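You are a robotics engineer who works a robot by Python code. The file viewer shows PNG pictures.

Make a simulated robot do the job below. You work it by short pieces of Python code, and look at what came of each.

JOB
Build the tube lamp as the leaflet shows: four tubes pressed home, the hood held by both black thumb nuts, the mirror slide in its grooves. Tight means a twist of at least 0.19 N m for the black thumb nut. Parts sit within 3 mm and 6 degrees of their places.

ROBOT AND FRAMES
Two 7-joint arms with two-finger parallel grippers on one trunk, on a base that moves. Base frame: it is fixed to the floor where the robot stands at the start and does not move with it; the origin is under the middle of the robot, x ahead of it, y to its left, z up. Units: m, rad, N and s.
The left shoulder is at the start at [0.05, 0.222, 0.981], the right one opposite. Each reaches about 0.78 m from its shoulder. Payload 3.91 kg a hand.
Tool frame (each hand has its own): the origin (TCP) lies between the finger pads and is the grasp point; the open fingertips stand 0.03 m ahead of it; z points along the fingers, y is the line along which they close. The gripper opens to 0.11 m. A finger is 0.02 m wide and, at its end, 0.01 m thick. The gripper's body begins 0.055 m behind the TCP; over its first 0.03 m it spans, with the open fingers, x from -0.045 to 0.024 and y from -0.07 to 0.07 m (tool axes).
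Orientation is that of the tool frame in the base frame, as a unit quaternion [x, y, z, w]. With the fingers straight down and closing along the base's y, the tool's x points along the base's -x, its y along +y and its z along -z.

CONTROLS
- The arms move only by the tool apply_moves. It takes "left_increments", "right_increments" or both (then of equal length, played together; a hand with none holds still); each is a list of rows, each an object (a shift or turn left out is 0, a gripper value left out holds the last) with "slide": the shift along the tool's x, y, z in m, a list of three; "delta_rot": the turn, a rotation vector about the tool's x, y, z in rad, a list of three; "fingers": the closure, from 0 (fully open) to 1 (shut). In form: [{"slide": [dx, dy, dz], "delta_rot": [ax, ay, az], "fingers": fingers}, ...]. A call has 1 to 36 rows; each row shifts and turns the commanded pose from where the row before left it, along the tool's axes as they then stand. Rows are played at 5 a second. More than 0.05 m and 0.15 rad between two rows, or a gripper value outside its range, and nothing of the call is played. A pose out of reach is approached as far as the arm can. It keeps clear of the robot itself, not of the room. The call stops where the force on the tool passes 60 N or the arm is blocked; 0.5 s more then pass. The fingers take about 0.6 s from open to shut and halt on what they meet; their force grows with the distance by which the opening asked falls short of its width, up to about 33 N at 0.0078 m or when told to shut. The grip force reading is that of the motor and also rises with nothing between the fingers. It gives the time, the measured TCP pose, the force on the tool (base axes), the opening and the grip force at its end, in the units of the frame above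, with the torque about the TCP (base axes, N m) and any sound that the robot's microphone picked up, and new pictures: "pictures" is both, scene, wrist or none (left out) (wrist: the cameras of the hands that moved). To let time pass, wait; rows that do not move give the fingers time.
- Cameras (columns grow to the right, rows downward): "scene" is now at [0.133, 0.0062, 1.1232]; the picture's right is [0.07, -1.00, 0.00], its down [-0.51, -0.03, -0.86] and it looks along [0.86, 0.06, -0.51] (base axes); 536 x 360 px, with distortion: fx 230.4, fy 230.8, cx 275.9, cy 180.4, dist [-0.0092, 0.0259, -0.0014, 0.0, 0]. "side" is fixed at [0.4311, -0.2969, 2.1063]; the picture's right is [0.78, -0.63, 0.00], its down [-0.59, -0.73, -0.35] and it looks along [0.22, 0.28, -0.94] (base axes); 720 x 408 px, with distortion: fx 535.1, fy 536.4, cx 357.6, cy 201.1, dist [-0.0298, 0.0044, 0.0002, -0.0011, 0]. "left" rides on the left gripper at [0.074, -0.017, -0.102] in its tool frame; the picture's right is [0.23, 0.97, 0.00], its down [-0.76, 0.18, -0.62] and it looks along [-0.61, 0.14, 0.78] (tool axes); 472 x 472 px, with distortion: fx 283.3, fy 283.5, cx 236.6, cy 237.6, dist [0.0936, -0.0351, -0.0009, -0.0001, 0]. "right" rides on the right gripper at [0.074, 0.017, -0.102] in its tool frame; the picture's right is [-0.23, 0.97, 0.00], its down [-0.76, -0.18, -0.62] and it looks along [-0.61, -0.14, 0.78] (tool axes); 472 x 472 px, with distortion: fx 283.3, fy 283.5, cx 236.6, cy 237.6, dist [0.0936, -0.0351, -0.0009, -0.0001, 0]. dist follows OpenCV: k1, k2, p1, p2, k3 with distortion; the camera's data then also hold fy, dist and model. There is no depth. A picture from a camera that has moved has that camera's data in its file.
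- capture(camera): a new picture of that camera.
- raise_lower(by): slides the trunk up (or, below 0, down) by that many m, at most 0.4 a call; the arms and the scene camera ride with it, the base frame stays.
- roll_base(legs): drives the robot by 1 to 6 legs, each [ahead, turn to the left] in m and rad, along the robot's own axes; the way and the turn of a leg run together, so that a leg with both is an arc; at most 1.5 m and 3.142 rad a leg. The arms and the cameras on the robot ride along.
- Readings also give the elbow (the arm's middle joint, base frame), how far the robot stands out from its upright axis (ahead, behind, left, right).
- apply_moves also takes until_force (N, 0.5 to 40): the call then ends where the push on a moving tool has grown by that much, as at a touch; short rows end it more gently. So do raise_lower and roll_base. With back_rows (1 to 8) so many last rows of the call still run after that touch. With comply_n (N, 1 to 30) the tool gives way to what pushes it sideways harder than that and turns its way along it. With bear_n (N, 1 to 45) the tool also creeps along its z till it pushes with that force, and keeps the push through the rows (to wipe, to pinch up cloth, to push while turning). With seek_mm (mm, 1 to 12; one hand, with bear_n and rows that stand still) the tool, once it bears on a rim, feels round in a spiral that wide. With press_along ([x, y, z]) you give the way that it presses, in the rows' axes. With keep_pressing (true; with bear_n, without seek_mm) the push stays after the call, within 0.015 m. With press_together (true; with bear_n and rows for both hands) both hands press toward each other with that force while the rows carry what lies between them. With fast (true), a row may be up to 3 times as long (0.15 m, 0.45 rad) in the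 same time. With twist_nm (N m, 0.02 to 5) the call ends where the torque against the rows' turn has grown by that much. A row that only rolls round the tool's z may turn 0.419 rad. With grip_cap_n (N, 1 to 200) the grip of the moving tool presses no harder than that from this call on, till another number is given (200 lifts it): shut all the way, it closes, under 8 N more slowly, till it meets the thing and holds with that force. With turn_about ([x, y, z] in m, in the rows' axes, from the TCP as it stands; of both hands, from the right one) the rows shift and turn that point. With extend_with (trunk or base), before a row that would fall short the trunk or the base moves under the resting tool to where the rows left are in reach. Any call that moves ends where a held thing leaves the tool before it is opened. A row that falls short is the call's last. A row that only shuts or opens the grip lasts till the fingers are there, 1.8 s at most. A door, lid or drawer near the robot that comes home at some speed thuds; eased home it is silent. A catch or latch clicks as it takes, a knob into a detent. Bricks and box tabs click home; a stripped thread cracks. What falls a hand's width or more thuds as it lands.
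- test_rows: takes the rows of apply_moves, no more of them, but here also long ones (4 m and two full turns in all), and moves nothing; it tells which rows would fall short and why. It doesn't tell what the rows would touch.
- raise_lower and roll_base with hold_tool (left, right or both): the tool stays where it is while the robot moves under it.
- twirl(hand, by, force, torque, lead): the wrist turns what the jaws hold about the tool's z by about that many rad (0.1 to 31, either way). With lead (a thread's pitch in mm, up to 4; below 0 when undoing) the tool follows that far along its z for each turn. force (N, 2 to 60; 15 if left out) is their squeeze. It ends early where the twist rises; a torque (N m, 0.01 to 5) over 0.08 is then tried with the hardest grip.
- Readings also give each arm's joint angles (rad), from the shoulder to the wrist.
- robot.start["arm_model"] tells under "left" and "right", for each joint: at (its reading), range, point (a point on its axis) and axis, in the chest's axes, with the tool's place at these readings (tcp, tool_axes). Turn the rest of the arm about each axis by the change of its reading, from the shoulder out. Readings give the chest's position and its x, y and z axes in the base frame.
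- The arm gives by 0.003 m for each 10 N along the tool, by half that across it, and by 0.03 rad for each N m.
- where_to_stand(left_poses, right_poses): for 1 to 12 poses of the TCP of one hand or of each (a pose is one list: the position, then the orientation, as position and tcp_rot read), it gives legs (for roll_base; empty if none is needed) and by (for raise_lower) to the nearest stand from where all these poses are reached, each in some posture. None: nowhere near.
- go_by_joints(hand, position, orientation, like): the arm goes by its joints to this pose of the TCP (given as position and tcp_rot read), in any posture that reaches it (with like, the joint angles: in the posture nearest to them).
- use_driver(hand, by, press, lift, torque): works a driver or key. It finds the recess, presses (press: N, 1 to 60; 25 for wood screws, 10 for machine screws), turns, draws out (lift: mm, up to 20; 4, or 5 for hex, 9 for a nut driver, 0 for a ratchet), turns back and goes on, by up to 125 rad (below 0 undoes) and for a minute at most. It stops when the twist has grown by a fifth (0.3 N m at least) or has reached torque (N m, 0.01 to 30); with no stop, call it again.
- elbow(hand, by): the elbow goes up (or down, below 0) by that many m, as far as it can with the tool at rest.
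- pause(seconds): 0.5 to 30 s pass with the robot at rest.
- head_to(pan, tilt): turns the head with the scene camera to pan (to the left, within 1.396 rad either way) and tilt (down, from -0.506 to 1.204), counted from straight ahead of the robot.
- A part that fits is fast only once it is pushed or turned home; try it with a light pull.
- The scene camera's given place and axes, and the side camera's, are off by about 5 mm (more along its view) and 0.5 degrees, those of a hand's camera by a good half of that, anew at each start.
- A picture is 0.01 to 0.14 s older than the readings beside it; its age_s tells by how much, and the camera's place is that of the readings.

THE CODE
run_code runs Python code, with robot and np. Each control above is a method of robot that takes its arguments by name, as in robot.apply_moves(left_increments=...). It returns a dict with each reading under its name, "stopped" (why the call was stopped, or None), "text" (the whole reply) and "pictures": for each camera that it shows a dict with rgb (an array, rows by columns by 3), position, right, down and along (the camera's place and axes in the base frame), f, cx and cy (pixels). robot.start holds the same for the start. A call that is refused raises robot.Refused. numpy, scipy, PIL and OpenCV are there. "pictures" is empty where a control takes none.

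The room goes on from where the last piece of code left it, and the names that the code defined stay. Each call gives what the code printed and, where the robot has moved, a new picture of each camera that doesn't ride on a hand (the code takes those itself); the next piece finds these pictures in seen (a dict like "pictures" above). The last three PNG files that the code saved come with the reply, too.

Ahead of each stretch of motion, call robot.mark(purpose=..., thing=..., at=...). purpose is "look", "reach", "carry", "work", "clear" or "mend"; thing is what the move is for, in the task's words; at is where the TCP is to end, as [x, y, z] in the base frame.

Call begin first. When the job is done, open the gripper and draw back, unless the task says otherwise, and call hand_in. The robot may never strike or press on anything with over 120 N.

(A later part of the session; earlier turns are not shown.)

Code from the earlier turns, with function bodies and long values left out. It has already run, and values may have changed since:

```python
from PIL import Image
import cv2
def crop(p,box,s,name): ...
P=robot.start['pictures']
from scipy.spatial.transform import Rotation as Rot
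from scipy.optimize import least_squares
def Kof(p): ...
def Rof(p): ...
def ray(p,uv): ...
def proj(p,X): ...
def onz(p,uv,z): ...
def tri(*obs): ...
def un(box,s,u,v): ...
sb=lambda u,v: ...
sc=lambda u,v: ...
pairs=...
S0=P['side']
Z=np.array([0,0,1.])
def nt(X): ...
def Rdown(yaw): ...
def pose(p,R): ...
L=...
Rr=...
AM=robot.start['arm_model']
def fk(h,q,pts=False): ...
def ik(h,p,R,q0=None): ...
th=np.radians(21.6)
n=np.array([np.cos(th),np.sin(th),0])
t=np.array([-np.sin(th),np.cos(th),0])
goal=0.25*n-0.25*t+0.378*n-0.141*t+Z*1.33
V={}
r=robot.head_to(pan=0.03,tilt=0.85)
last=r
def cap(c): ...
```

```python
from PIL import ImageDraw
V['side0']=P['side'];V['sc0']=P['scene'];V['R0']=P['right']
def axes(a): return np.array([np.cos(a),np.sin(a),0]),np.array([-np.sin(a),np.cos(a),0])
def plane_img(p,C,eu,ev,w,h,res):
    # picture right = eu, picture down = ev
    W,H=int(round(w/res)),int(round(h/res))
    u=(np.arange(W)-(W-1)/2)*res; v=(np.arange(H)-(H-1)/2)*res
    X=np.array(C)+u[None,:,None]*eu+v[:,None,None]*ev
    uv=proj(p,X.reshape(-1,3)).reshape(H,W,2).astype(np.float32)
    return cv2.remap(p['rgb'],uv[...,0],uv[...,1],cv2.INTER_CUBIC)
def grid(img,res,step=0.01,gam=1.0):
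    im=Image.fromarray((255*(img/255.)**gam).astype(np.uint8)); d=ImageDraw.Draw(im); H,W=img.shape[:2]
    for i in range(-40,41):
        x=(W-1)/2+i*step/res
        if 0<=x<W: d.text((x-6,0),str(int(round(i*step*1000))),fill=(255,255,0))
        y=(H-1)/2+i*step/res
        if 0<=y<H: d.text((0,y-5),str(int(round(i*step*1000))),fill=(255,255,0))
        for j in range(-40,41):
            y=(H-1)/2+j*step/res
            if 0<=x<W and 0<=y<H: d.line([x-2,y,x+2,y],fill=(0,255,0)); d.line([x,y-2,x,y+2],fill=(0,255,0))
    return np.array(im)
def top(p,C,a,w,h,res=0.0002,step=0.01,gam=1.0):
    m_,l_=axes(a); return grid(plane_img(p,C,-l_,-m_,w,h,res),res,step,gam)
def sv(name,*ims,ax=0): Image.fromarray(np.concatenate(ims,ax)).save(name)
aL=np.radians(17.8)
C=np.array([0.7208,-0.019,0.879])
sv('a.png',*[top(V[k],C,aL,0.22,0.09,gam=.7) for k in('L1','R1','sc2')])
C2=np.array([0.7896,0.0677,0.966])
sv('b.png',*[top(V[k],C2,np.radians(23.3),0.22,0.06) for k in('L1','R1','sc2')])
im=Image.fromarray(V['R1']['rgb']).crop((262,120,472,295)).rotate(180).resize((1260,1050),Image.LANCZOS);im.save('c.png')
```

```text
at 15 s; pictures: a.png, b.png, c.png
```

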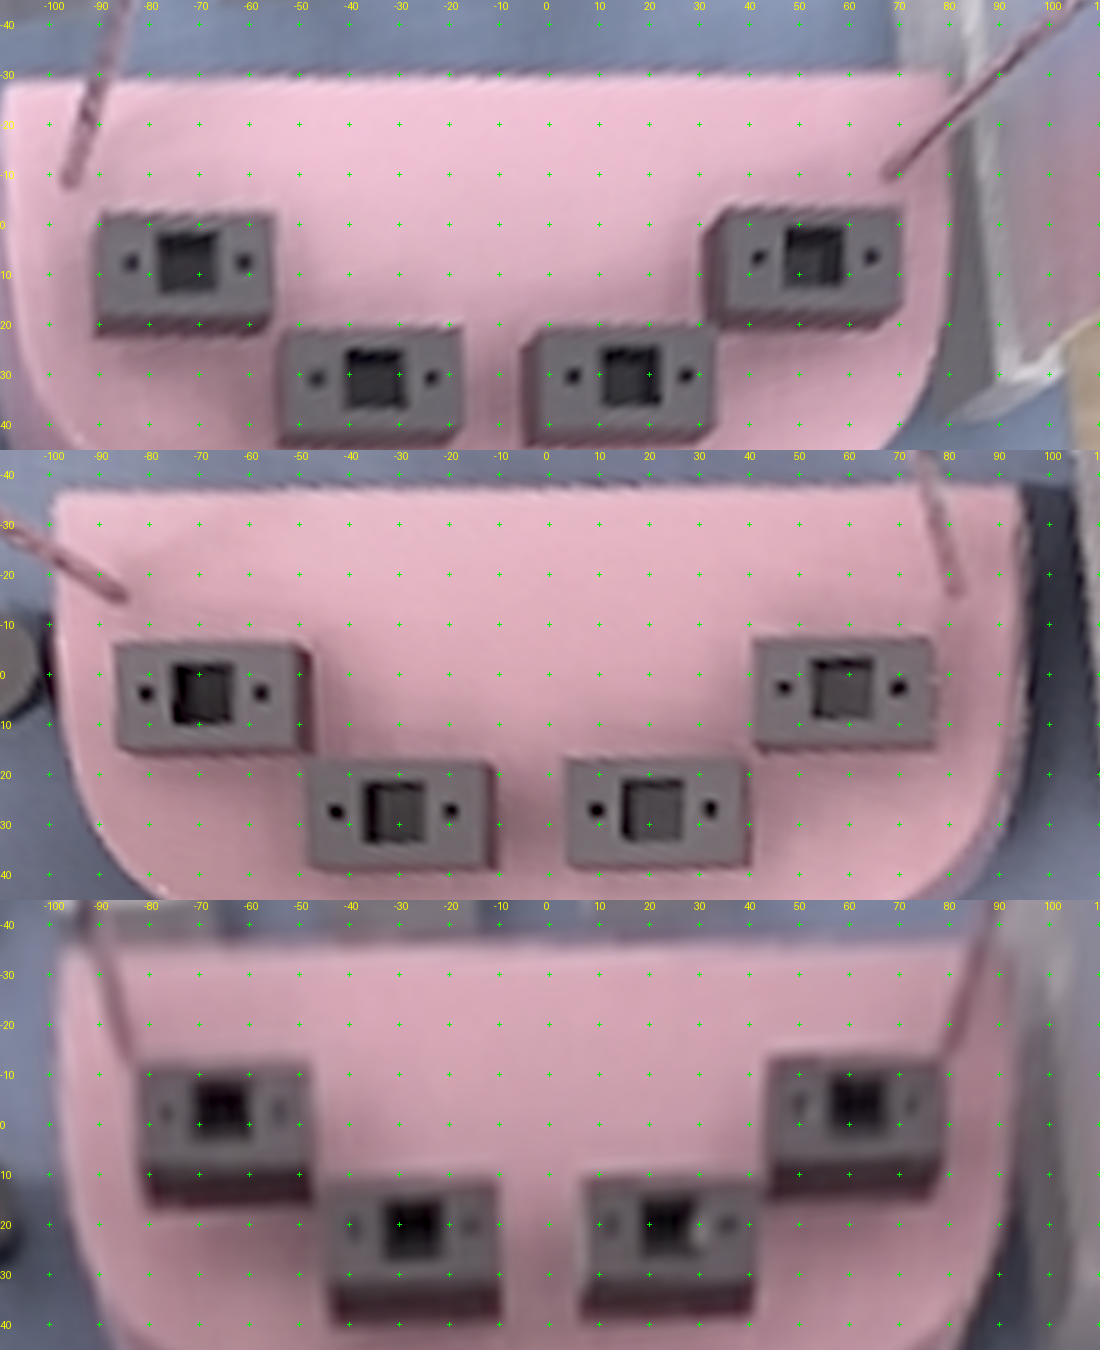

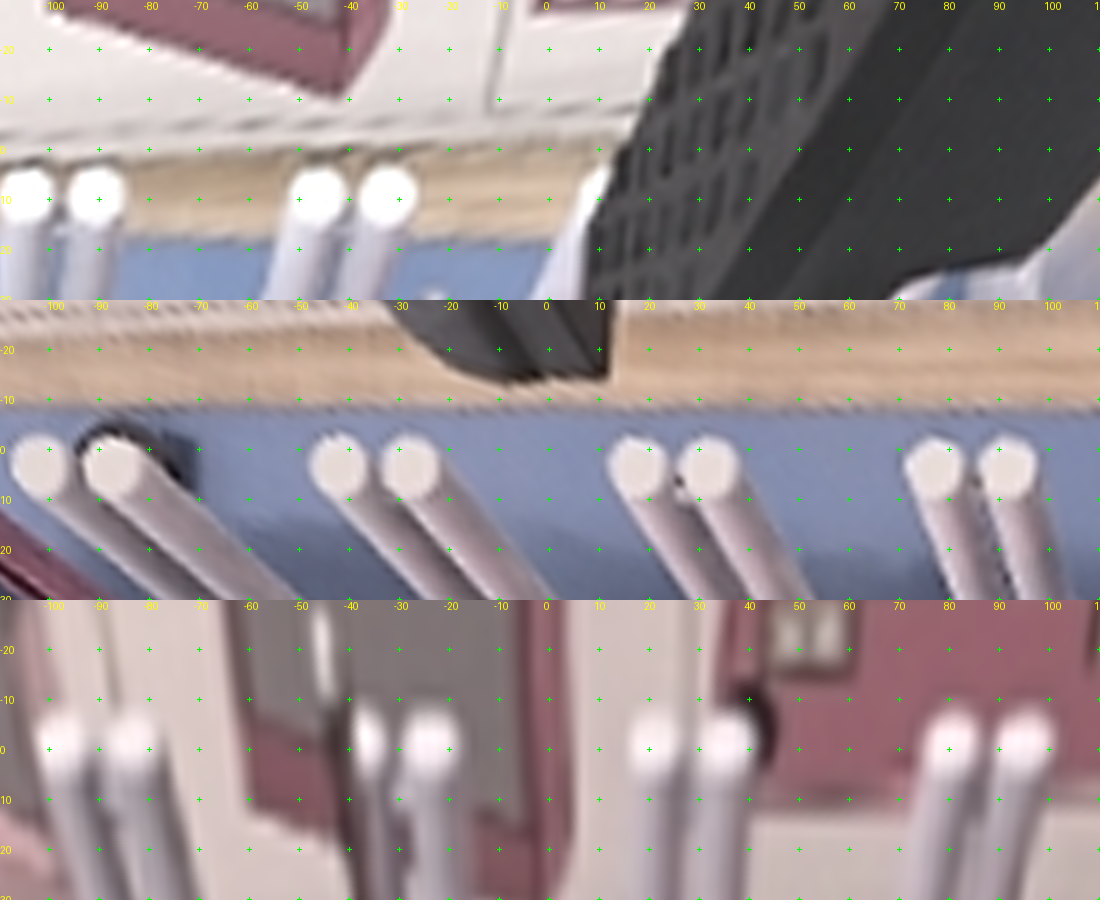

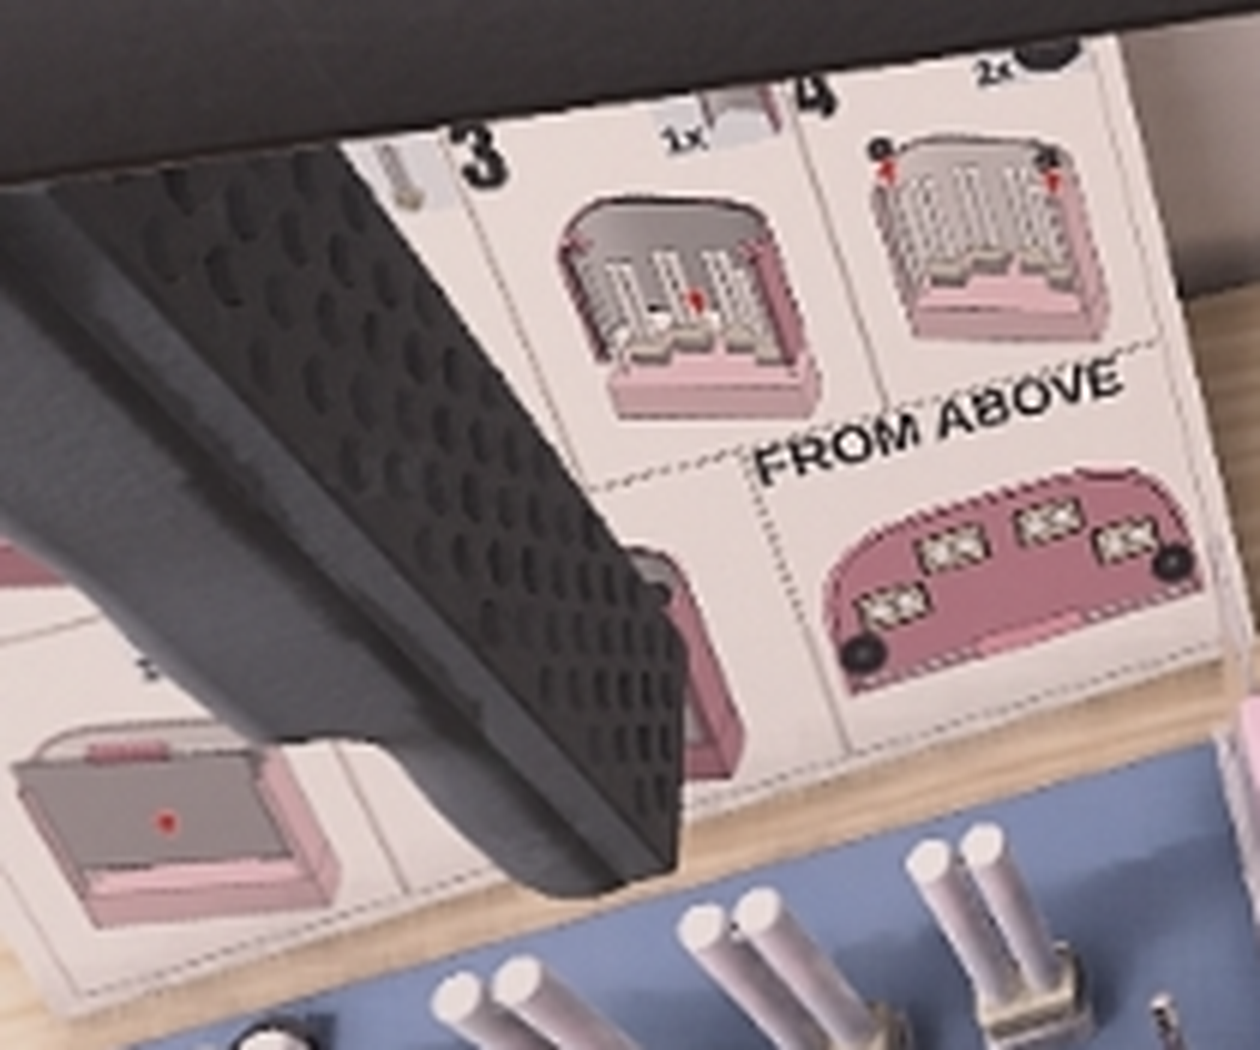

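```python
def tool(r,h): return np.array(r[h+'_position'],float),Rot.from_quat(r[h+'_tcp_rot']).as_matrix()
MOUNT={}
for h,k in(('left','L1'),('right','R1')):
    ms=[]
    for p,rr in((V[k],last),(P[h],robot.start)):
        T,R=tool(rr,h); ms.append((R.T@(p['position']-T),R.T@Rof(p))); print(h,ms[-1][0],ms[-1][1].T.ravel())
    MOUNT[h]=((ms[0][0]+ms[1][0])/2,Rot.from_matrix([ms[0][1],ms[1][1]]).mean().as_matrix())
ims=[]
for h,k in(('left','L1'),('right','R1')):
    T,R=tool(last,h)
    ims.append(grid(plane_img(V[k],T+R@[0.01,0,0],R[:,1],R[:,2],0.2,0.1,0.0002),0.0002,gam=.5))
sv('a.png',*ims)
ims=[]
for h,k in(('left','L1'),('right','R1')):
    T,R=tool(last,h)
    for s in(-1,1): ims.append(grid(plane_img(V[k],T+R@[0,s*0.055,0],R[:,0],R[:,2],0.05,0.1,0.00015),0.00015,gam=.5))
sv('b.png',*ims,ax=1)
```

```text
left [ 0.0725 -0.0183 -0.103 ] [ 0.227   0.9739 -0.0042 -0.7619  0.175  -0.6236 -0.6066  0.1448  0.7817]
left [ 0.0736 -0.0175 -0.1026] [ 0.2273  0.9738  0.0006 -0.7617  0.1782 -0.6229 -0.6067  0.1412  0.7823]
right [ 0.0737  0.0164 -0.1016] [-0.2271  0.9739 -0.0011 -0.7612 -0.1782 -0.6235 -0.6074 -0.1408  0.7818]
right [ 0.0739  0.0159 -0.1009] [-0.2278  0.9737 -0.0011 -0.7615 -0.1788 -0.623  -0.6068 -0.1411  0.7822]
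at 15 s; pictures: a.png, b.png
```

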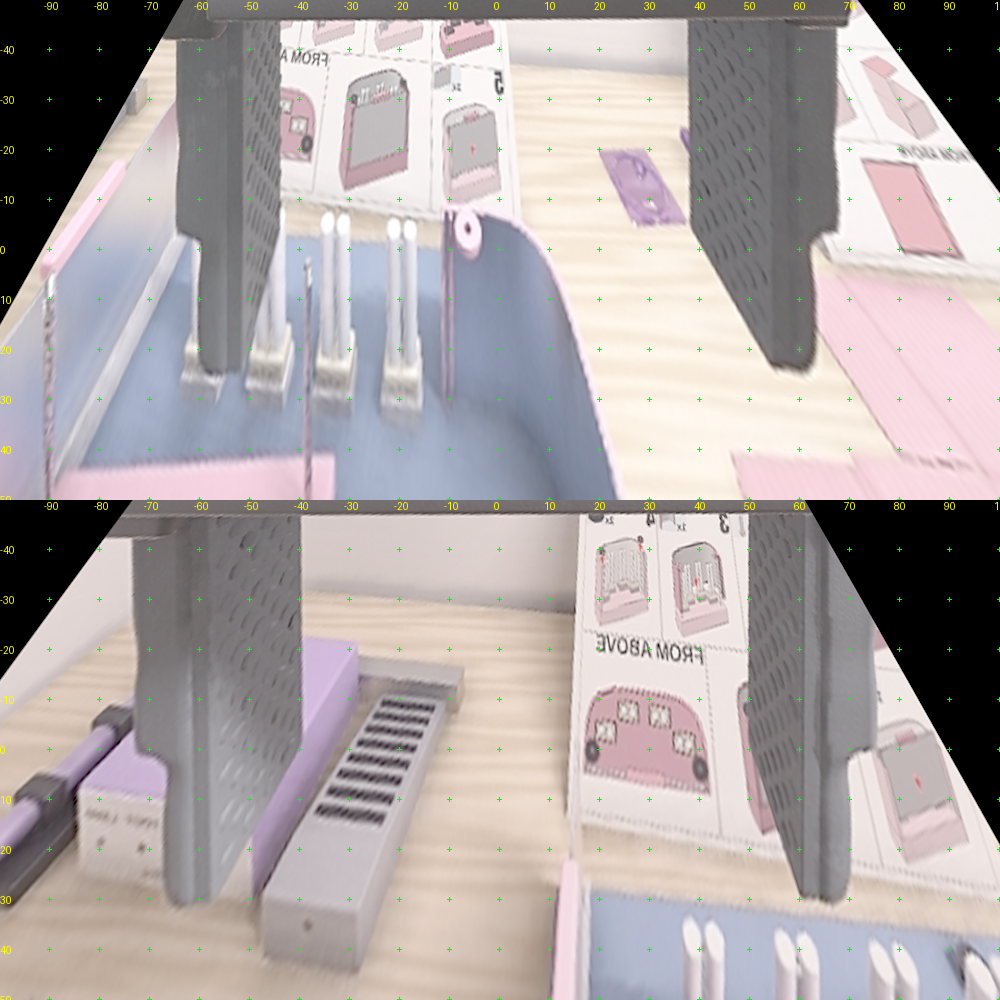

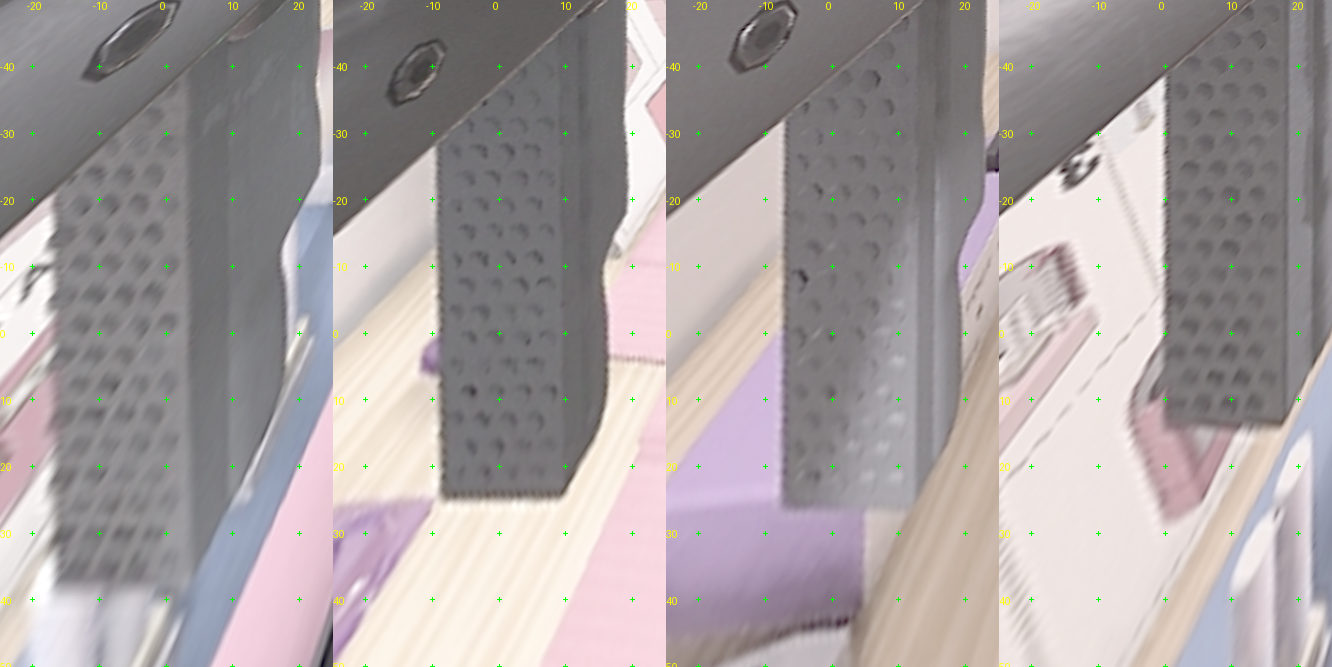

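```python
from scipy import ndimage as ndi
from scipy.sparse import lil_matrix
OBS={}   # (view,point)->(uv,sigma)
CAM={'L1':'left','R1':'right','R0':'right','sc0':'scene','sc1':'scene','sc2':'scene','side0':'side'}
EX=np.array([1.,0,0]);EY=np.array([0,1.,0])
def blob(p,X,rad,sign,search=0.003,ring=None,res=0.0001,chan=None):
    ring=ring or rad*1.6
    w=2*(search+ring)+0.001
    img=plane_img(p,X,EX,-EY,w,w,res).astype(np.float32)
    g=img.mean(2) if chan is None else (img@np.array(chan,np.float32))
    k=int(ring/res); yy,xx=np.mgrid[-k:k+1,-k:k+1]*res; rr=np.hypot(xx,yy)
    a=(rr<=rad).astype(np.float32); b=((rr>rad)&(rr<=ring)).astype(np.float32)
    s=cv2.filter2D(g,-1,sign*(a/a.sum()-b/b.sum()))
    H=g.shape[0]; yy,xx=(np.mgrid[0:H,0:H]-(H-1)/2)*res
    s[np.hypot(xx,yy)>search]=-1e9; i=np.unravel_index(s.argmax(),s.shape)
    return np.array(X)+xx[i]*EX-yy[i]*EY, s[i]
def addX(v,name,X,sig=0.3,p=None): OBS[(v,name)]=(proj(p or V[v],X)[0],sig)
def uvX(C,a,u,v):
    m_,l_=axes(a); return np.array(C)-l_*u/1000-m_*v/1000
pins={'L1':[(-83.6,7.6),(-61,7.6),(-46.5,30.6),(-23.5,30.6),(4.7,30.3),(27.3,30.2),(41.8,6.6),(64.5,6.4)],
'R1':[(-80.6,3.7),(-57.6,3.6),(-42.6,27.4),(-19.6,27.2),(9.5,27),(32.2,26.8),(47,2.6),(69.8,2.6)],
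'sc2':[(-76.4,-2.4),(-53.8,-3),(-38.8,20.8),(-16,20.2),(12.4,20),(35.4,20),(50,-4),(72.4,-4)]}
PN=[f's{i}{c}' for i in range(1,5) for c in 'ab']
for v,ls in pins.items():
    for nm,(a,b) in zip(PN,ls):
        X0=uvX(C,aL,a,b); X,s=blob(V[v],X0,0.0016,-1,0.001,ring=0.0035); addX(v,nm,X,0.25 if v!='sc2' else 0.4)
tops={'L1':[(-104.8,9),(-90.6,9),(-46.4,9),(-32.2,9)],'R1':[(-101.8,3),(-87.3,3),(-42,3),(-27.6,3),(17.7,3.4),(32,3.4),(77,3.5),(91.6,3.5)],
'sc2':[(-97.4,-1),(-83,-1),None,(-24,-1),(21.4,-1),(35.8,-1),(80.6,-1.6),(95,-1.6)]}
TN=[f't{i}{c}' for i in range(1,5) for c in 'ab']
for v,ls in tops.items():
    for nm,ab in zip(TN,ls):
        if ab is None: continue
        X0=uvX(C2,np.radians(23.3),*ab); X,s=blob(V[v],X0,0.0058,1,0.002,ring=0.0072); print(v,nm,(X-X0)*1000); addX(v,nm,X0,0.35 if v!='sc2' else 0.5)
for k in('matFL','matFR','nut1','rodLtop','rodRtop','eye1','eye2'):
    a,b=pairs[k]; OBS[('side0',k)]=(np.array(sb(*a)),.5); OBS[('sc0',k)]=(np.array(sc(*b)),.5)
for nm,uv in zip(PN,[(517,455),(557,479),(554,534),(596,557),(647,593),(689,616),(739,592),(782,616)]): OBS[('side0',nm)]=(np.array(sb(*uv)),.5)
for nm,uv in zip(TN,[(467,163),(493,176),(578,215),(606,229),(693,271),(721,284),(808,328),(837,341)]): OBS[('side0',nm)]=(np.array(sb(*uv)),.5)
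def tiles(lst,name,half=14,s=10,cols=4,gam=1):
    out=[]
    for p,uv,lab in lst:
        u0,v0=int(round(uv[0])),int(round(uv[1]))
        im=Image.fromarray((255*(p['rgb']/255.)**gam).astype(np.uint8)).crop((u0-half,v0-half,u0+half+1,v0+half+1)).resize(((2*half+1)*s,)*2,Image.BICUBIC)
        d=ImageDraw.Draw(im); d.text((2,12),f'{lab} {u0},{v0}',fill=(255,255,0))
        for i in range(-half,half+1):
            for j in range(-half,half+1):
                if i%5==0 and j%5==0: d.ellipse([(i+half+.5)*s-1.5,(j+half+.5)*s-1.5,(i+half+.5)*s+.5,(j+half+.5)*s+.5],fill=(0,255,0))
        x=(uv[0]-u0+half+.5)*s-.5;y=(uv[1]-v0+half+.5)*s-.5
        d.line([x-5,y,x+5,y],fill=(255,0,0));d.line([x,y-5,x,y+5],fill=(255,0,0))
        out.append(np.array(im))
    while len(out)%cols: out.append(np.zeros_like(out[0]))
    sv(name,*[np.concatenate(out[i:i+cols],1) for i in range(0,len(out),cols)])
f25=lambda u,v:np.array(un((0,0),2.5,u,v))
G={('L1','matFL'):f25(748,177),('L1','matFR'):f25(82,32),('L1','nut1'):f25(501,337),('L1','rodLtop'):f25(385,462),('L1','rodRtop'):f25(35,380),('L1','eye1'):f25(630,262),('L1','eye2'):f25(574,522),
('R1','matFR'):f25(540,54),('R1','nut1'):f25(972,142),('R1','rodLtop'):f25(1054,239),('R1','rodRtop'):f25(696,320),('sc2','matFL'):(154,263),('sc2','matFR'):(358,257),('sc2','nut1'):(236,205),('sc2','eye1'):(173,208),('sc2','eye2'):(195,142)}
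tiles([(V[v],uv,v+k) for (v,k),uv in G.items()],'a.png')
ims=[]
for h,k in(('left','L1'),('right','R1')):
    T,R=tool(last,h)
    for s,x,z in zip((-1,1),(-.006,0) if h=='left' else (.003,.009),(.032,.02) if h=='left' else (.02,.008)): 
        im=plane_img(V[k],T+R@[x,s*0.055,z],R[:,0],R[:,2],0.03,0.025,0.00005); im=np.clip(im*2.0,0,255).astype(np.uint8)
        ims.append(grid(im,0.00005,step=.005))
sv('b.png',np.concatenate(ims[:2],1),np.concatenate(ims[2:],1))
```

```text
L1 t1a [-0.15 -0.25  0.  ]
L1 t1b [-0.15  0.15  0.  ]
L1 t2a [ 0.15 -0.05  0.  ]
L1 t2b [0.05 0.25 0.  ]
R1 t1a [-0.15  0.15  0.  ]
R1 t1b [0.05 0.35 0.  ]
R1 t2a [-0.15  0.25  0.  ]
R1 t2b [-0.75  0.25  0.  ]
R1 t3a [-0.05  0.25  0.  ]
R1 t3b [0.05 0.35 0.  ]
R1 t4a [-0.05  0.05  0.  ]
R1 t4b [-0.05  0.05  0.  ]
sc2 t1a [-0.25  0.65  0.  ]
sc2 t1b [-0.45  0.65  0.  ]
sc2 t2b [0.75 0.25 0.  ]
sc2 t3a [-0.25  0.55  0.  ]
sc2 t3b [0.85 0.15 0.  ]
sc2 t4a [-0.15  0.25  0.  ]
sc2 t4b [-0.15  0.15  0.  ]
at 15 s; pictures: a.png, b.png
```

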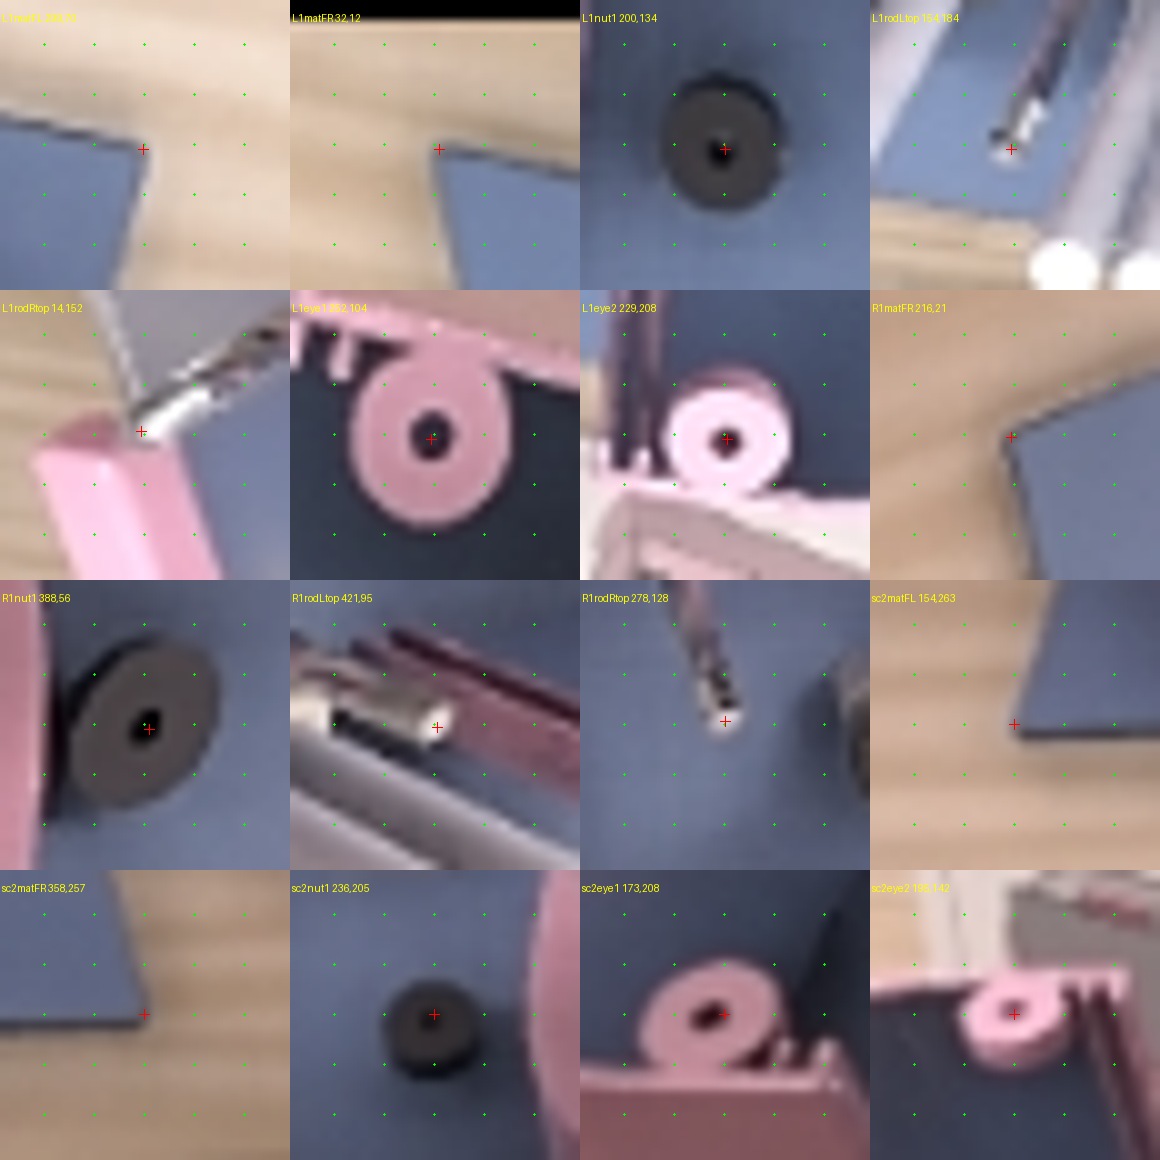

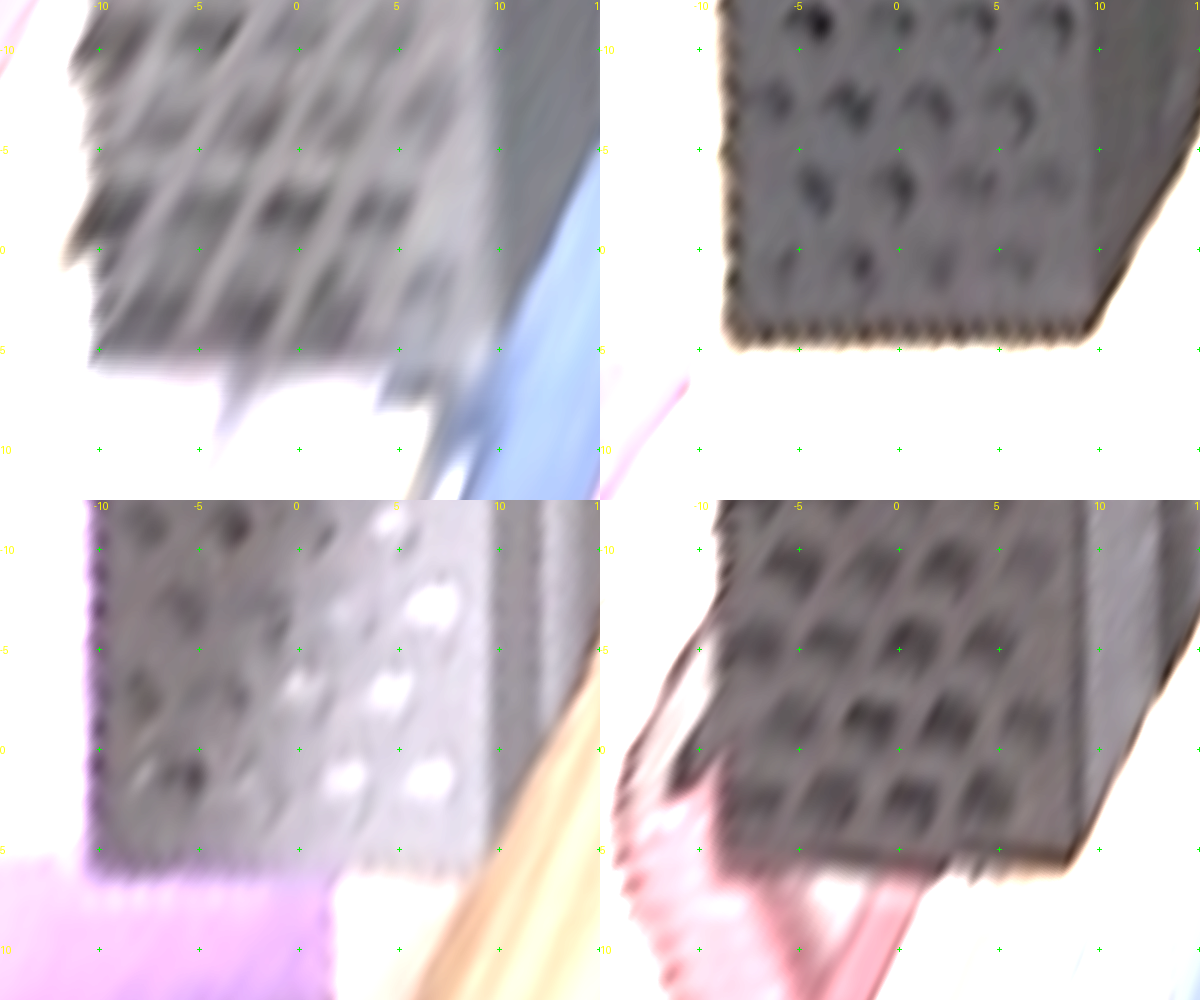

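```python
corr={('L1','matFL'):(.6,-.1),('L1','matFR'):(-.6,-.1),('L1','nut1'):(-.3,.3),('L1','rodLtop'):(-.3,0),('L1','rodRtop'):(-.2,-.1),('L1','eye1'):(0,-.2),('L1','eye2'):(0,.1),
('R1','matFR'):(-.5,0),('R1','nut1'):(-.3,-.3),('R1','rodLtop'):(0,-.5),('R1','rodRtop'):(0,.1),('sc2','matFL'):(.2,.7),('sc2','matFR'):(.4,.5),('sc2','nut1'):(-.4,.6),('sc2','eye1'):(-1.4,.1),('sc2','eye2'):(0,-.4)}
for k,uv in G.items(): OBS[k]=(np.array(uv)+corr[k],.4)
PAD={'left':[],'right':[]}; PADE={'left':[],'right':[]}
for h,k,dat in(('left','L1',[(-1,-16.5,3.6,37.7),(1,-8.9,9.5,24.8)]),('right','R1',[(-1,-7.5,12.6,26.2),(1,0,17.9,13.8)])):
    T,R=tool(last,h)
    for s,x0,x1,z in dat:
        for sx,x in((-1,x0),(1,x1)):
            PAD[h].append((sx,s,proj(V[k],T+R@[x/1000,s*.055,z/1000])[0]))
def campose(p,d):
    R=Rof(p); q=dict(p); q['position']=p['position']+R@d[:3]; R2=R@Rot.from_rotvec(d[3:]).as_matrix()
    q['right'],q['down'],q['along']=R2.T; return q
def toolcam(h,d=None):
    p=dict(P[h]); p['position']=MOUNT[h][0]; p['right'],p['down'],p['along']=MOUNT[h][1].T
    return campose(p,DM[h] if d is None else d)
for h,k in(('left','L1'),('right','R1')):
    MOUNT[h]=(np.array([0.074,0.017 if h=='right' else -0.017,-0.102]),MOUNT[h][1])
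PT={}; DM={c:np.zeros(6) for c in('left','right','scene','side')}; DV={}
def BA(verbose=True):
    global padp
    views=sorted({v for v,_ in OBS}); names=sorted({k for _,k in OBS})
    names=[k for k in names if sum((v,k) in OBS for v in views)>1]
    for k in names:
        if k not in PT: PT[k]=tri(*[(V[v],OBS[(v,k)][0]) for v in views if (v,k) in OBS])[0]
    cams=list(DM)
    x0=np.r_[np.concatenate([DM[c] for c in cams]),np.concatenate([DV.get(v,np.zeros(6)) for v in views]),np.concatenate([PT[k] for k in names]),0.0095,0.028,0]
    vo={v:[i for i,k in enumerate(names) if (v,k) in OBS] for v in views}
    vu={v:np.array([OBS[(v,names[i])][0] for i in vo[v]]) for v in views}; vs={v:np.array([OBS[(v,names[i])][1] for i in vo[v]]) for v in views}
    def unp(x):
        return x[:24].reshape(4,6),x[24:24+6*len(views)].reshape(-1,6),x[24+6*len(views):-3].reshape(-1,3),x[-3:]
    def f(x,show=False):
        dm,dv,X,pp=unp(x); out=[]
        for i,c in enumerate(cams):
            out.append(dm[i]/(np.array([.003,.003,.004,.005,.005,.005])*(1 if i<2 else 1.8)))
            if i<2:
                e=proj(toolcam(c,dm[i]),[[sx*pp[0],s*(.055+pp[2]),pp[1]] for sx,s,_ in PAD[c]])-np.array([u for _,_,u in PAD[c]])
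                out.append(e.ravel()/.6)
                if show: print('pad',c,np.abs(e).max().round(2))
        out.append([(pp[1]-.029)/.003,pp[2]/.0007])
        for j,v in enumerate(views):
            out.append(dv[j]/(np.array([.0006]*3+[.002]*3)*(2.5 if v=='sc0' else 1)))
            e=proj(campose(V[v],dm[cams.index(CAM[v])]+dv[j]),X[vo[v]])-vu[v]
            out.append((e/vs[v][:,None]).ravel())
            if show: print(v,len(e),'rms %.2f max %.2f'%(np.sqrt((e**2).mean()),np.abs(e).max()),names[vo[v][np.abs(e).max(1).argmax()]],(dv[j]*1000).round(1))
        return np.concatenate(out)
    s=least_squares(f,x0,x_scale=1e-3,loss='soft_l1',f_scale=2.5)
    dm,dv,X,padp=unp(s.x)
    for i,c in enumerate(cams): DM[c]=dm[i]
    for j,v in enumerate(views): DV[v]=dv[j]
    for i,k in enumerate(names): PT[k]=X[i]
    if verbose:
        f(s.x,True); sd=unp(np.sqrt(np.diag(np.linalg.inv(s.jac.T@s.jac))))
        for c in cams: print(c,(DM[c]*1000).round(1))
        print('pad',padp)
        for i,k in enumerate(names): print(k,PT[k],(sd[2][i]*1000).round(1))
def CV(v): return campose(V[v],DM[CAM[v]]+DV.get(v,0))
BA()
```

```text
pad left 0.24
pad right 0.35
L1 19 rms 0.07 max 0.32 matFL [-0.1 -0.   0.3 -0.8 -0.1 -0.3]
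R1 20 rms 0.06 max 0.20 matFR [ 0.   0.1 -0.3  0.6  0.3  0.3]
sc0 7 rms 0.12 max 0.29 matFR [-0.2  0.1 -0.3 -1.  -0.2 -1.5]
sc2 20 rms 0.11 max 0.31 matFR [ 0.   0.   0.  -0.  -0.1  0.1]
side0 23 rms 0.22 max 0.60 s3a [ 0.  -0.   0.  -0.1 -0.2 -0.1]
left [-3.   0.1 -3.4 -5.4 -0.1 -2.9]
right [-2.   1.2  7.6  2.9  1.3 -3.4]
scene [-0.1  4.8 -1.5 -4.3 -3.3 -1.9]
side [ 1.5 -0.7  0.9 -1.1 -3.8 -1.5]
pad [0.0096 0.0273 0.0003]
eye1 [0.5646 0.1403 0.9725] [1.5 1.4 3. ]
eye2 [0.7244 0.2041 0.9723] [2.  1.8 3.3]
matFL [0.506  0.2096 0.805 ] [1.9 1.9 3.5]
matFR [ 0.6808 -0.1932  0.8053] [2.  1.7 3.9]
nut1 [0.6951 0.1126 0.8195] [2.1 1.7 3.8]
rodLtop [0.7137 0.0734 1.0348] [1.6 1.2 2.8]
rodRtop [ 0.7689 -0.09    1.0332] [1.7 1.1 2.9]
s1a [0.6959 0.0557 0.8714] [1.9 1.5 3.6]
s1b [0.7031 0.034  0.8713] [1.9 1.4 3.6]
s2a [0.685  0.0123 0.8712] [1.8 1.4 3.5]
s2b [ 0.6923 -0.0097  0.8719] [1.8 1.4 3.5]
s3a [ 0.7016 -0.0374  0.8714] [1.9 1.4 3.5]
s3b [ 0.7088 -0.0591  0.8715] [1.9 1.4 3.5]
s4a [ 0.7363 -0.0658  0.8721] [1.9 1.4 3.6]
s4b [ 0.7435 -0.0876  0.8717] [2.  1.4 3.6]
t1a [0.7504 0.1609 0.9571] [2.  1.7 3.3]
t1b [0.7561 0.1475 0.9571] [2.  1.6 3.3]
t2a [0.7744 0.1057 0.957 ] [2.  1.5 3.3]
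t2b [0.7801 0.0923 0.9572] [2.  1.5 3.3]
t3a [0.798  0.0503 0.9572] [2.1 1.7 3.7]
t3b [0.8037 0.037  0.9574] [2.1 1.7 3.7]
t4a [ 0.8212 -0.005   0.9583] [2.2 1.5 3.7]
t4b [ 0.8272 -0.0183  0.9581] [2.3 1.5 3.7]
at 15 s; pictures: none, as the robot has not moved
```

```python
from scipy.spatial.transform import Slerp
def path(p0,R0,wps,R1,blend=0.03,vmax=0.04,wmax=0.135,rspan=(0,1),nmin=3,N=None):
    pts=[np.array(p0,float)]+[np.array(w,float) for w in wps]; dense=[pts[0]]
    for i in range(1,len(pts)-1):
        a,b,c=pts[i-1:i+2]; la,lc=np.linalg.norm(b-a),np.linalg.norm(c-b)
        s=b+(a-b)/la*min(blend,la/2); e=b+(c-b)/lc*min(blend,lc/2)
        for u in np.linspace(0,1,15): dense.append((1-u)**2*s+2*u*(1-u)*b+u*u*e)
    dense.append(pts[-1]); dense=np.array(dense)
    L=np.r_[0,np.cumsum(np.linalg.norm(np.diff(dense,axis=0),axis=1)+1e-9)]
    rv=Rot.from_matrix(R1@R0.T).as_rotvec() if np.ndim(R1)==2 else np.array(R1)
    for n_ in ([N] if N else range(nmin,200)):
        w=np.minimum(1,np.minimum(np.arange(n_)+1,np.arange(n_)[::-1]+1)/3.); s=np.cumsum(w)/w.sum()
        sr=np.clip((s-rspan[0])/(rspan[1]-rspan[0]),0,1)
        if np.diff(np.r_[0,s]).max()*L[-1]<=vmax and np.diff(np.r_[0,sr]).max()*np.linalg.norm(rv)<=wmax: break
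    return [(np.array([np.interp(a*L[-1],L,dense[:,k]) for k in range(3)]),Rot.from_rotvec(rv*b).as_matrix()@R0) for a,b in zip(s,sr)]
def torows(p0,R0,ps):
    rows=[]
    for p,R in ps:
        rows.append({'slide':(R0.T@(p-p0)).tolist(),'delta_rot':Rot.from_matrix(R0.T@R).as_rotvec().tolist()}); p0,R0=p,R
    return rows
cl=lambda w:float(np.clip(1-w/0.11,0,1))
def show(h,r=None):
    r=r or last; T,R=tool(r,h)
    print(h,'t',r['clock'],'p',T,'yaw %.2f'%np.degrees(np.arctan2(-R[1,0],-R[0,0])),'z',R[:,2],'F',r[h+'_contact_force'],'M',r[h+'_moment'],'w',r[h+'_width'],r[h+'_finger_force'],'q',r[h+'_joint angles'],'| stop:',r['stopped'])
    std=set(robot.start)
    for ln in r['text'].split('\n'):
        if ln.split(':')[0] not in std and not ln.startswith('stops so far') and not ln.startswith('stopped'): print('   >',ln)
def play(h,rows,**kw):
    global last
    last=robot.apply_moves(**{h+'_increments':rows},**kw); show(h); return last
def plan(h,wps,R1=None,w=None,wat=0,**kw):
    p0,R0=tool(last,h); rows=torows(p0,R0,path(p0,R0,wps,R0 if R1 is None else R1,**kw))
    if w is not None: rows[wat]['fingers']=cl(w)
    return rows
def test(h,rows): print(len(rows),robot.test_rows(**{h+'_increments':rows})['text'])
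def mark(pu,thg,at): robot.mark(purpose=pu,thing=thg,at=[float(a) for a in at])
TOOLV={}
def snap(h,name):
    V[name]=cap(h); CAM[name]=h
    if h in('left','right'): TOOLV[name]=tool(last,h)
    return V[name]
mid=lambda k:(PT[k+'a']+PT[k+'b'])/2
aT=np.radians(23.2); aL=np.radians(18.37)
tg=mid('t4')+Z*0.06
rows=plan('right',[tg+Z*0.08,tg],Rdown(aT-np.pi),w=0.042,wat=8,blend=0.06,rspan=(0,.9))
print(Rot.from_matrix(Rdown(aT-np.pi)@tool(last,'right')[1].T).as_rotvec())
test('right',rows)
```

```text
[ 0.0006 -0.003  -3.0805]
28 every row is in reach
at 15 s; pictures: scene, side
```

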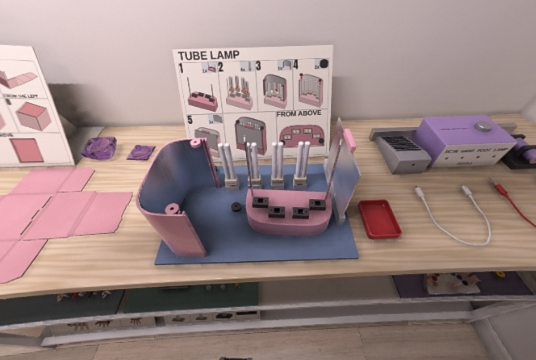

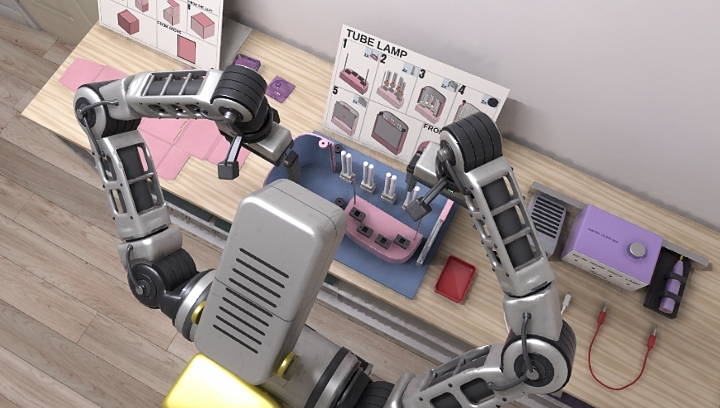

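```python
mark('reach','first tube',mid('t4')-Z*0.015)
play('right',rows[:15]); snap('right','R2')
play('right',rows[15:]); snap('right','R3')
crop(V['R2'],(0,0,472,340),2.5,'a.png');crop(V['R3'],(0,0,472,340),2.5,'b.png')
```

```text
right t 18.0 p [ 0.7919 -0.0544  1.1714] yaw -85.70 z [-0.0055 -0.003  -1.    ] F [0.2, -0.9, 0.0] M [0.0, -0.02, 0.0] w 0.0418 0.1 q [2.356, 0.225, -2.201, 1.332, -0.73, 1.459, -0.499] | stop: None
   > right joints allow a turn about the tool's z of: [3.665, -2.618]
right t 20.9 p [ 0.8232 -0.011   1.0181] yaw -156.68 z [-0.0043  0.0012 -1.    ] F [-0.3, -0.3, -0.2] M [-0.03, -0.01, 0.01] w 0.0418 0.1 q [1.995, 0.122, -2.204, 1.22, -0.939, 1.236, 0.785] | stop: None
   > right joints allow a turn about the tool's z of: [2.269, -3.84]
at 21 s; pictures: scene, side, a.png, b.png
```

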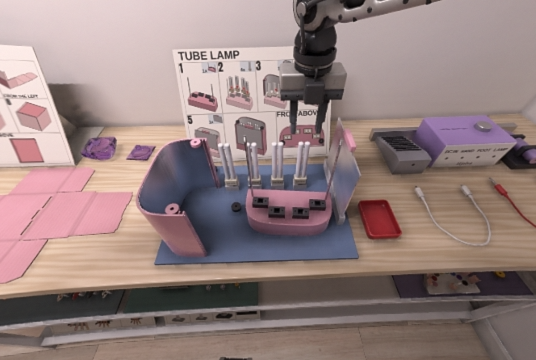

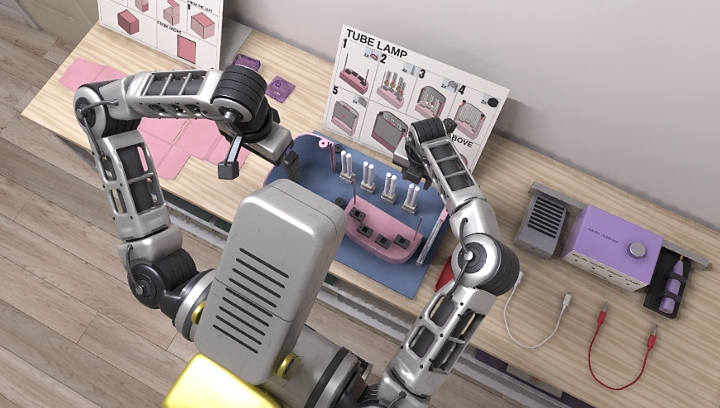

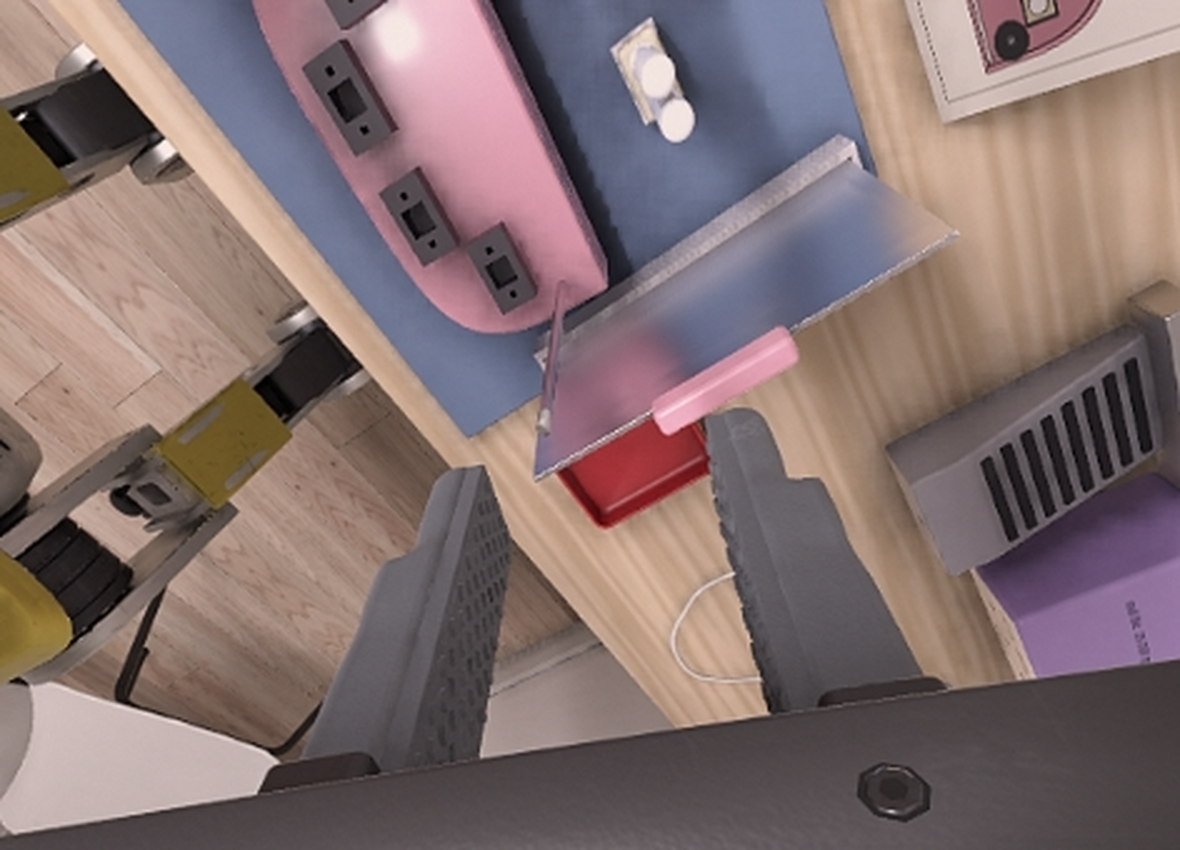

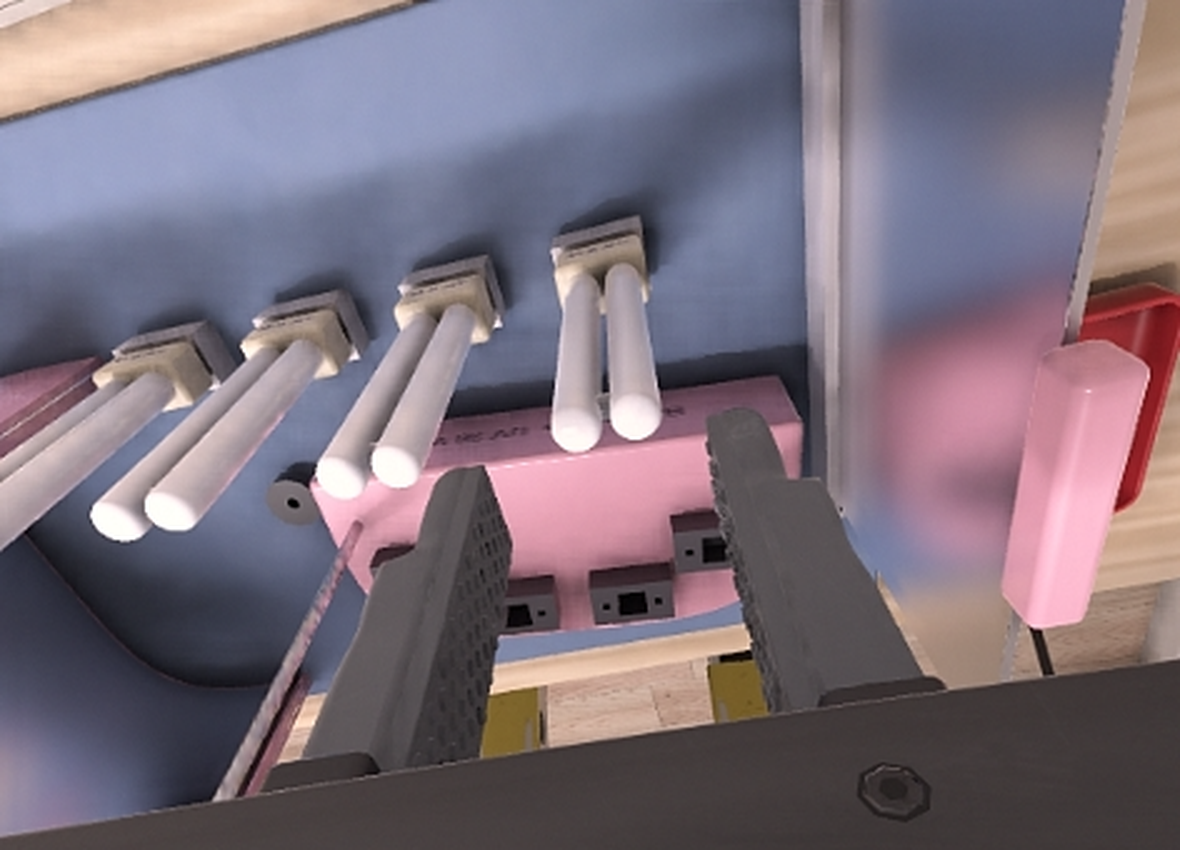

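```python
def ptiles(lst,name,w=0.024,res=0.0001,cols=5,gam=.8):
    out=[]
    for p,X,lab in lst:
        im=Image.fromarray(grid(plane_img(p,X,EX,-EY,w,w,res),res,.005,gam)); ImageDraw.Draw(im).text((20,14),lab,fill=(255,0,0)); out.append(np.array(im))
    while len(out)%cols: out.append(np.zeros_like(out[0]))
    sv(name,*[np.concatenate(out[i:i+cols],1) for i in range(0,len(out),cols)])
def auto(v,names,search=0.004):
    p=CV(v); lst=[]
    for k in names:
        if k[0]=='s': X,s=blob(p,PT[k],0.0016,-1,search,ring=0.0032); sg=.25
        elif k[0]=='t': X,s=blob(p,PT[k],0.0052,1,search,ring=0.007); sg=.6
        elif k[:3]=='nut': X,s=blob(p,PT[k],0.0027,-1,search,ring=0.005); sg=.4
        elif k[:3]=='eye': X,s=blob(p,PT[k],0.0026,-1,search,ring=0.005); sg=.6
        print(v,k,((X-PT[k])*1000).round(1),round(float(s),1)); addX(v,k,X,sg,p); lst.append((p,X,v+k))
    return lst
lst=auto('R2',PN[2:]+TN[6:])+auto('R3',['s2b','s3a','s3b','s4a','nut1']+TN[2:])
lst.append((CV('R2'),PT['rodRtop'],'R2rodR'));lst.append((CV('R2'),PT['matFR'],'R2matFR'))
ptiles(lst,'a.png')
```

```text
R2 s2a [-3.  -2.3  0. ] 60.3
R2 s2b [-3.  -2.3  0. ] 57.6
R2 s3a [-3.2 -2.   0. ] 57.2
R2 s3b [-3.1 -2.1  0. ] 55.6
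R2 s4a [-3. -2.  0.] 55.9
R2 s4b [-3.  -2.1  0. ] 53.4
R2 t4a [-1.1 -1.4  0. ] 64.3
R2 t4b [-1.7 -1.6  0. ] 68.8
R3 s2b [-3.9 -1.1  0. ] 39.0
R3 s3a [-3.8 -1.3  0. ] 22.6
R3 s3b [-3.8 -1.3  0. ] 36.7
R3 s4a [-3.8 -1.4  0. ] 52.6
R3 nut1 [-3.9 -1.   0. ] 59.1
R3 t2a [-4.  0.  0.] 87.7
R3 t2b [-4.  -0.1  0. ] 73.4
R3 t3a [-3.1 -0.1  0. ] 62.8
R3 t3b [-3.6 -0.4  0. ] 60.6
R3 t4a [-2.8 -0.7  0. ] 71.7
R3 t4b [-3.3 -0.9  0. ] 82.5
at 21 s; pictures: a.png
```

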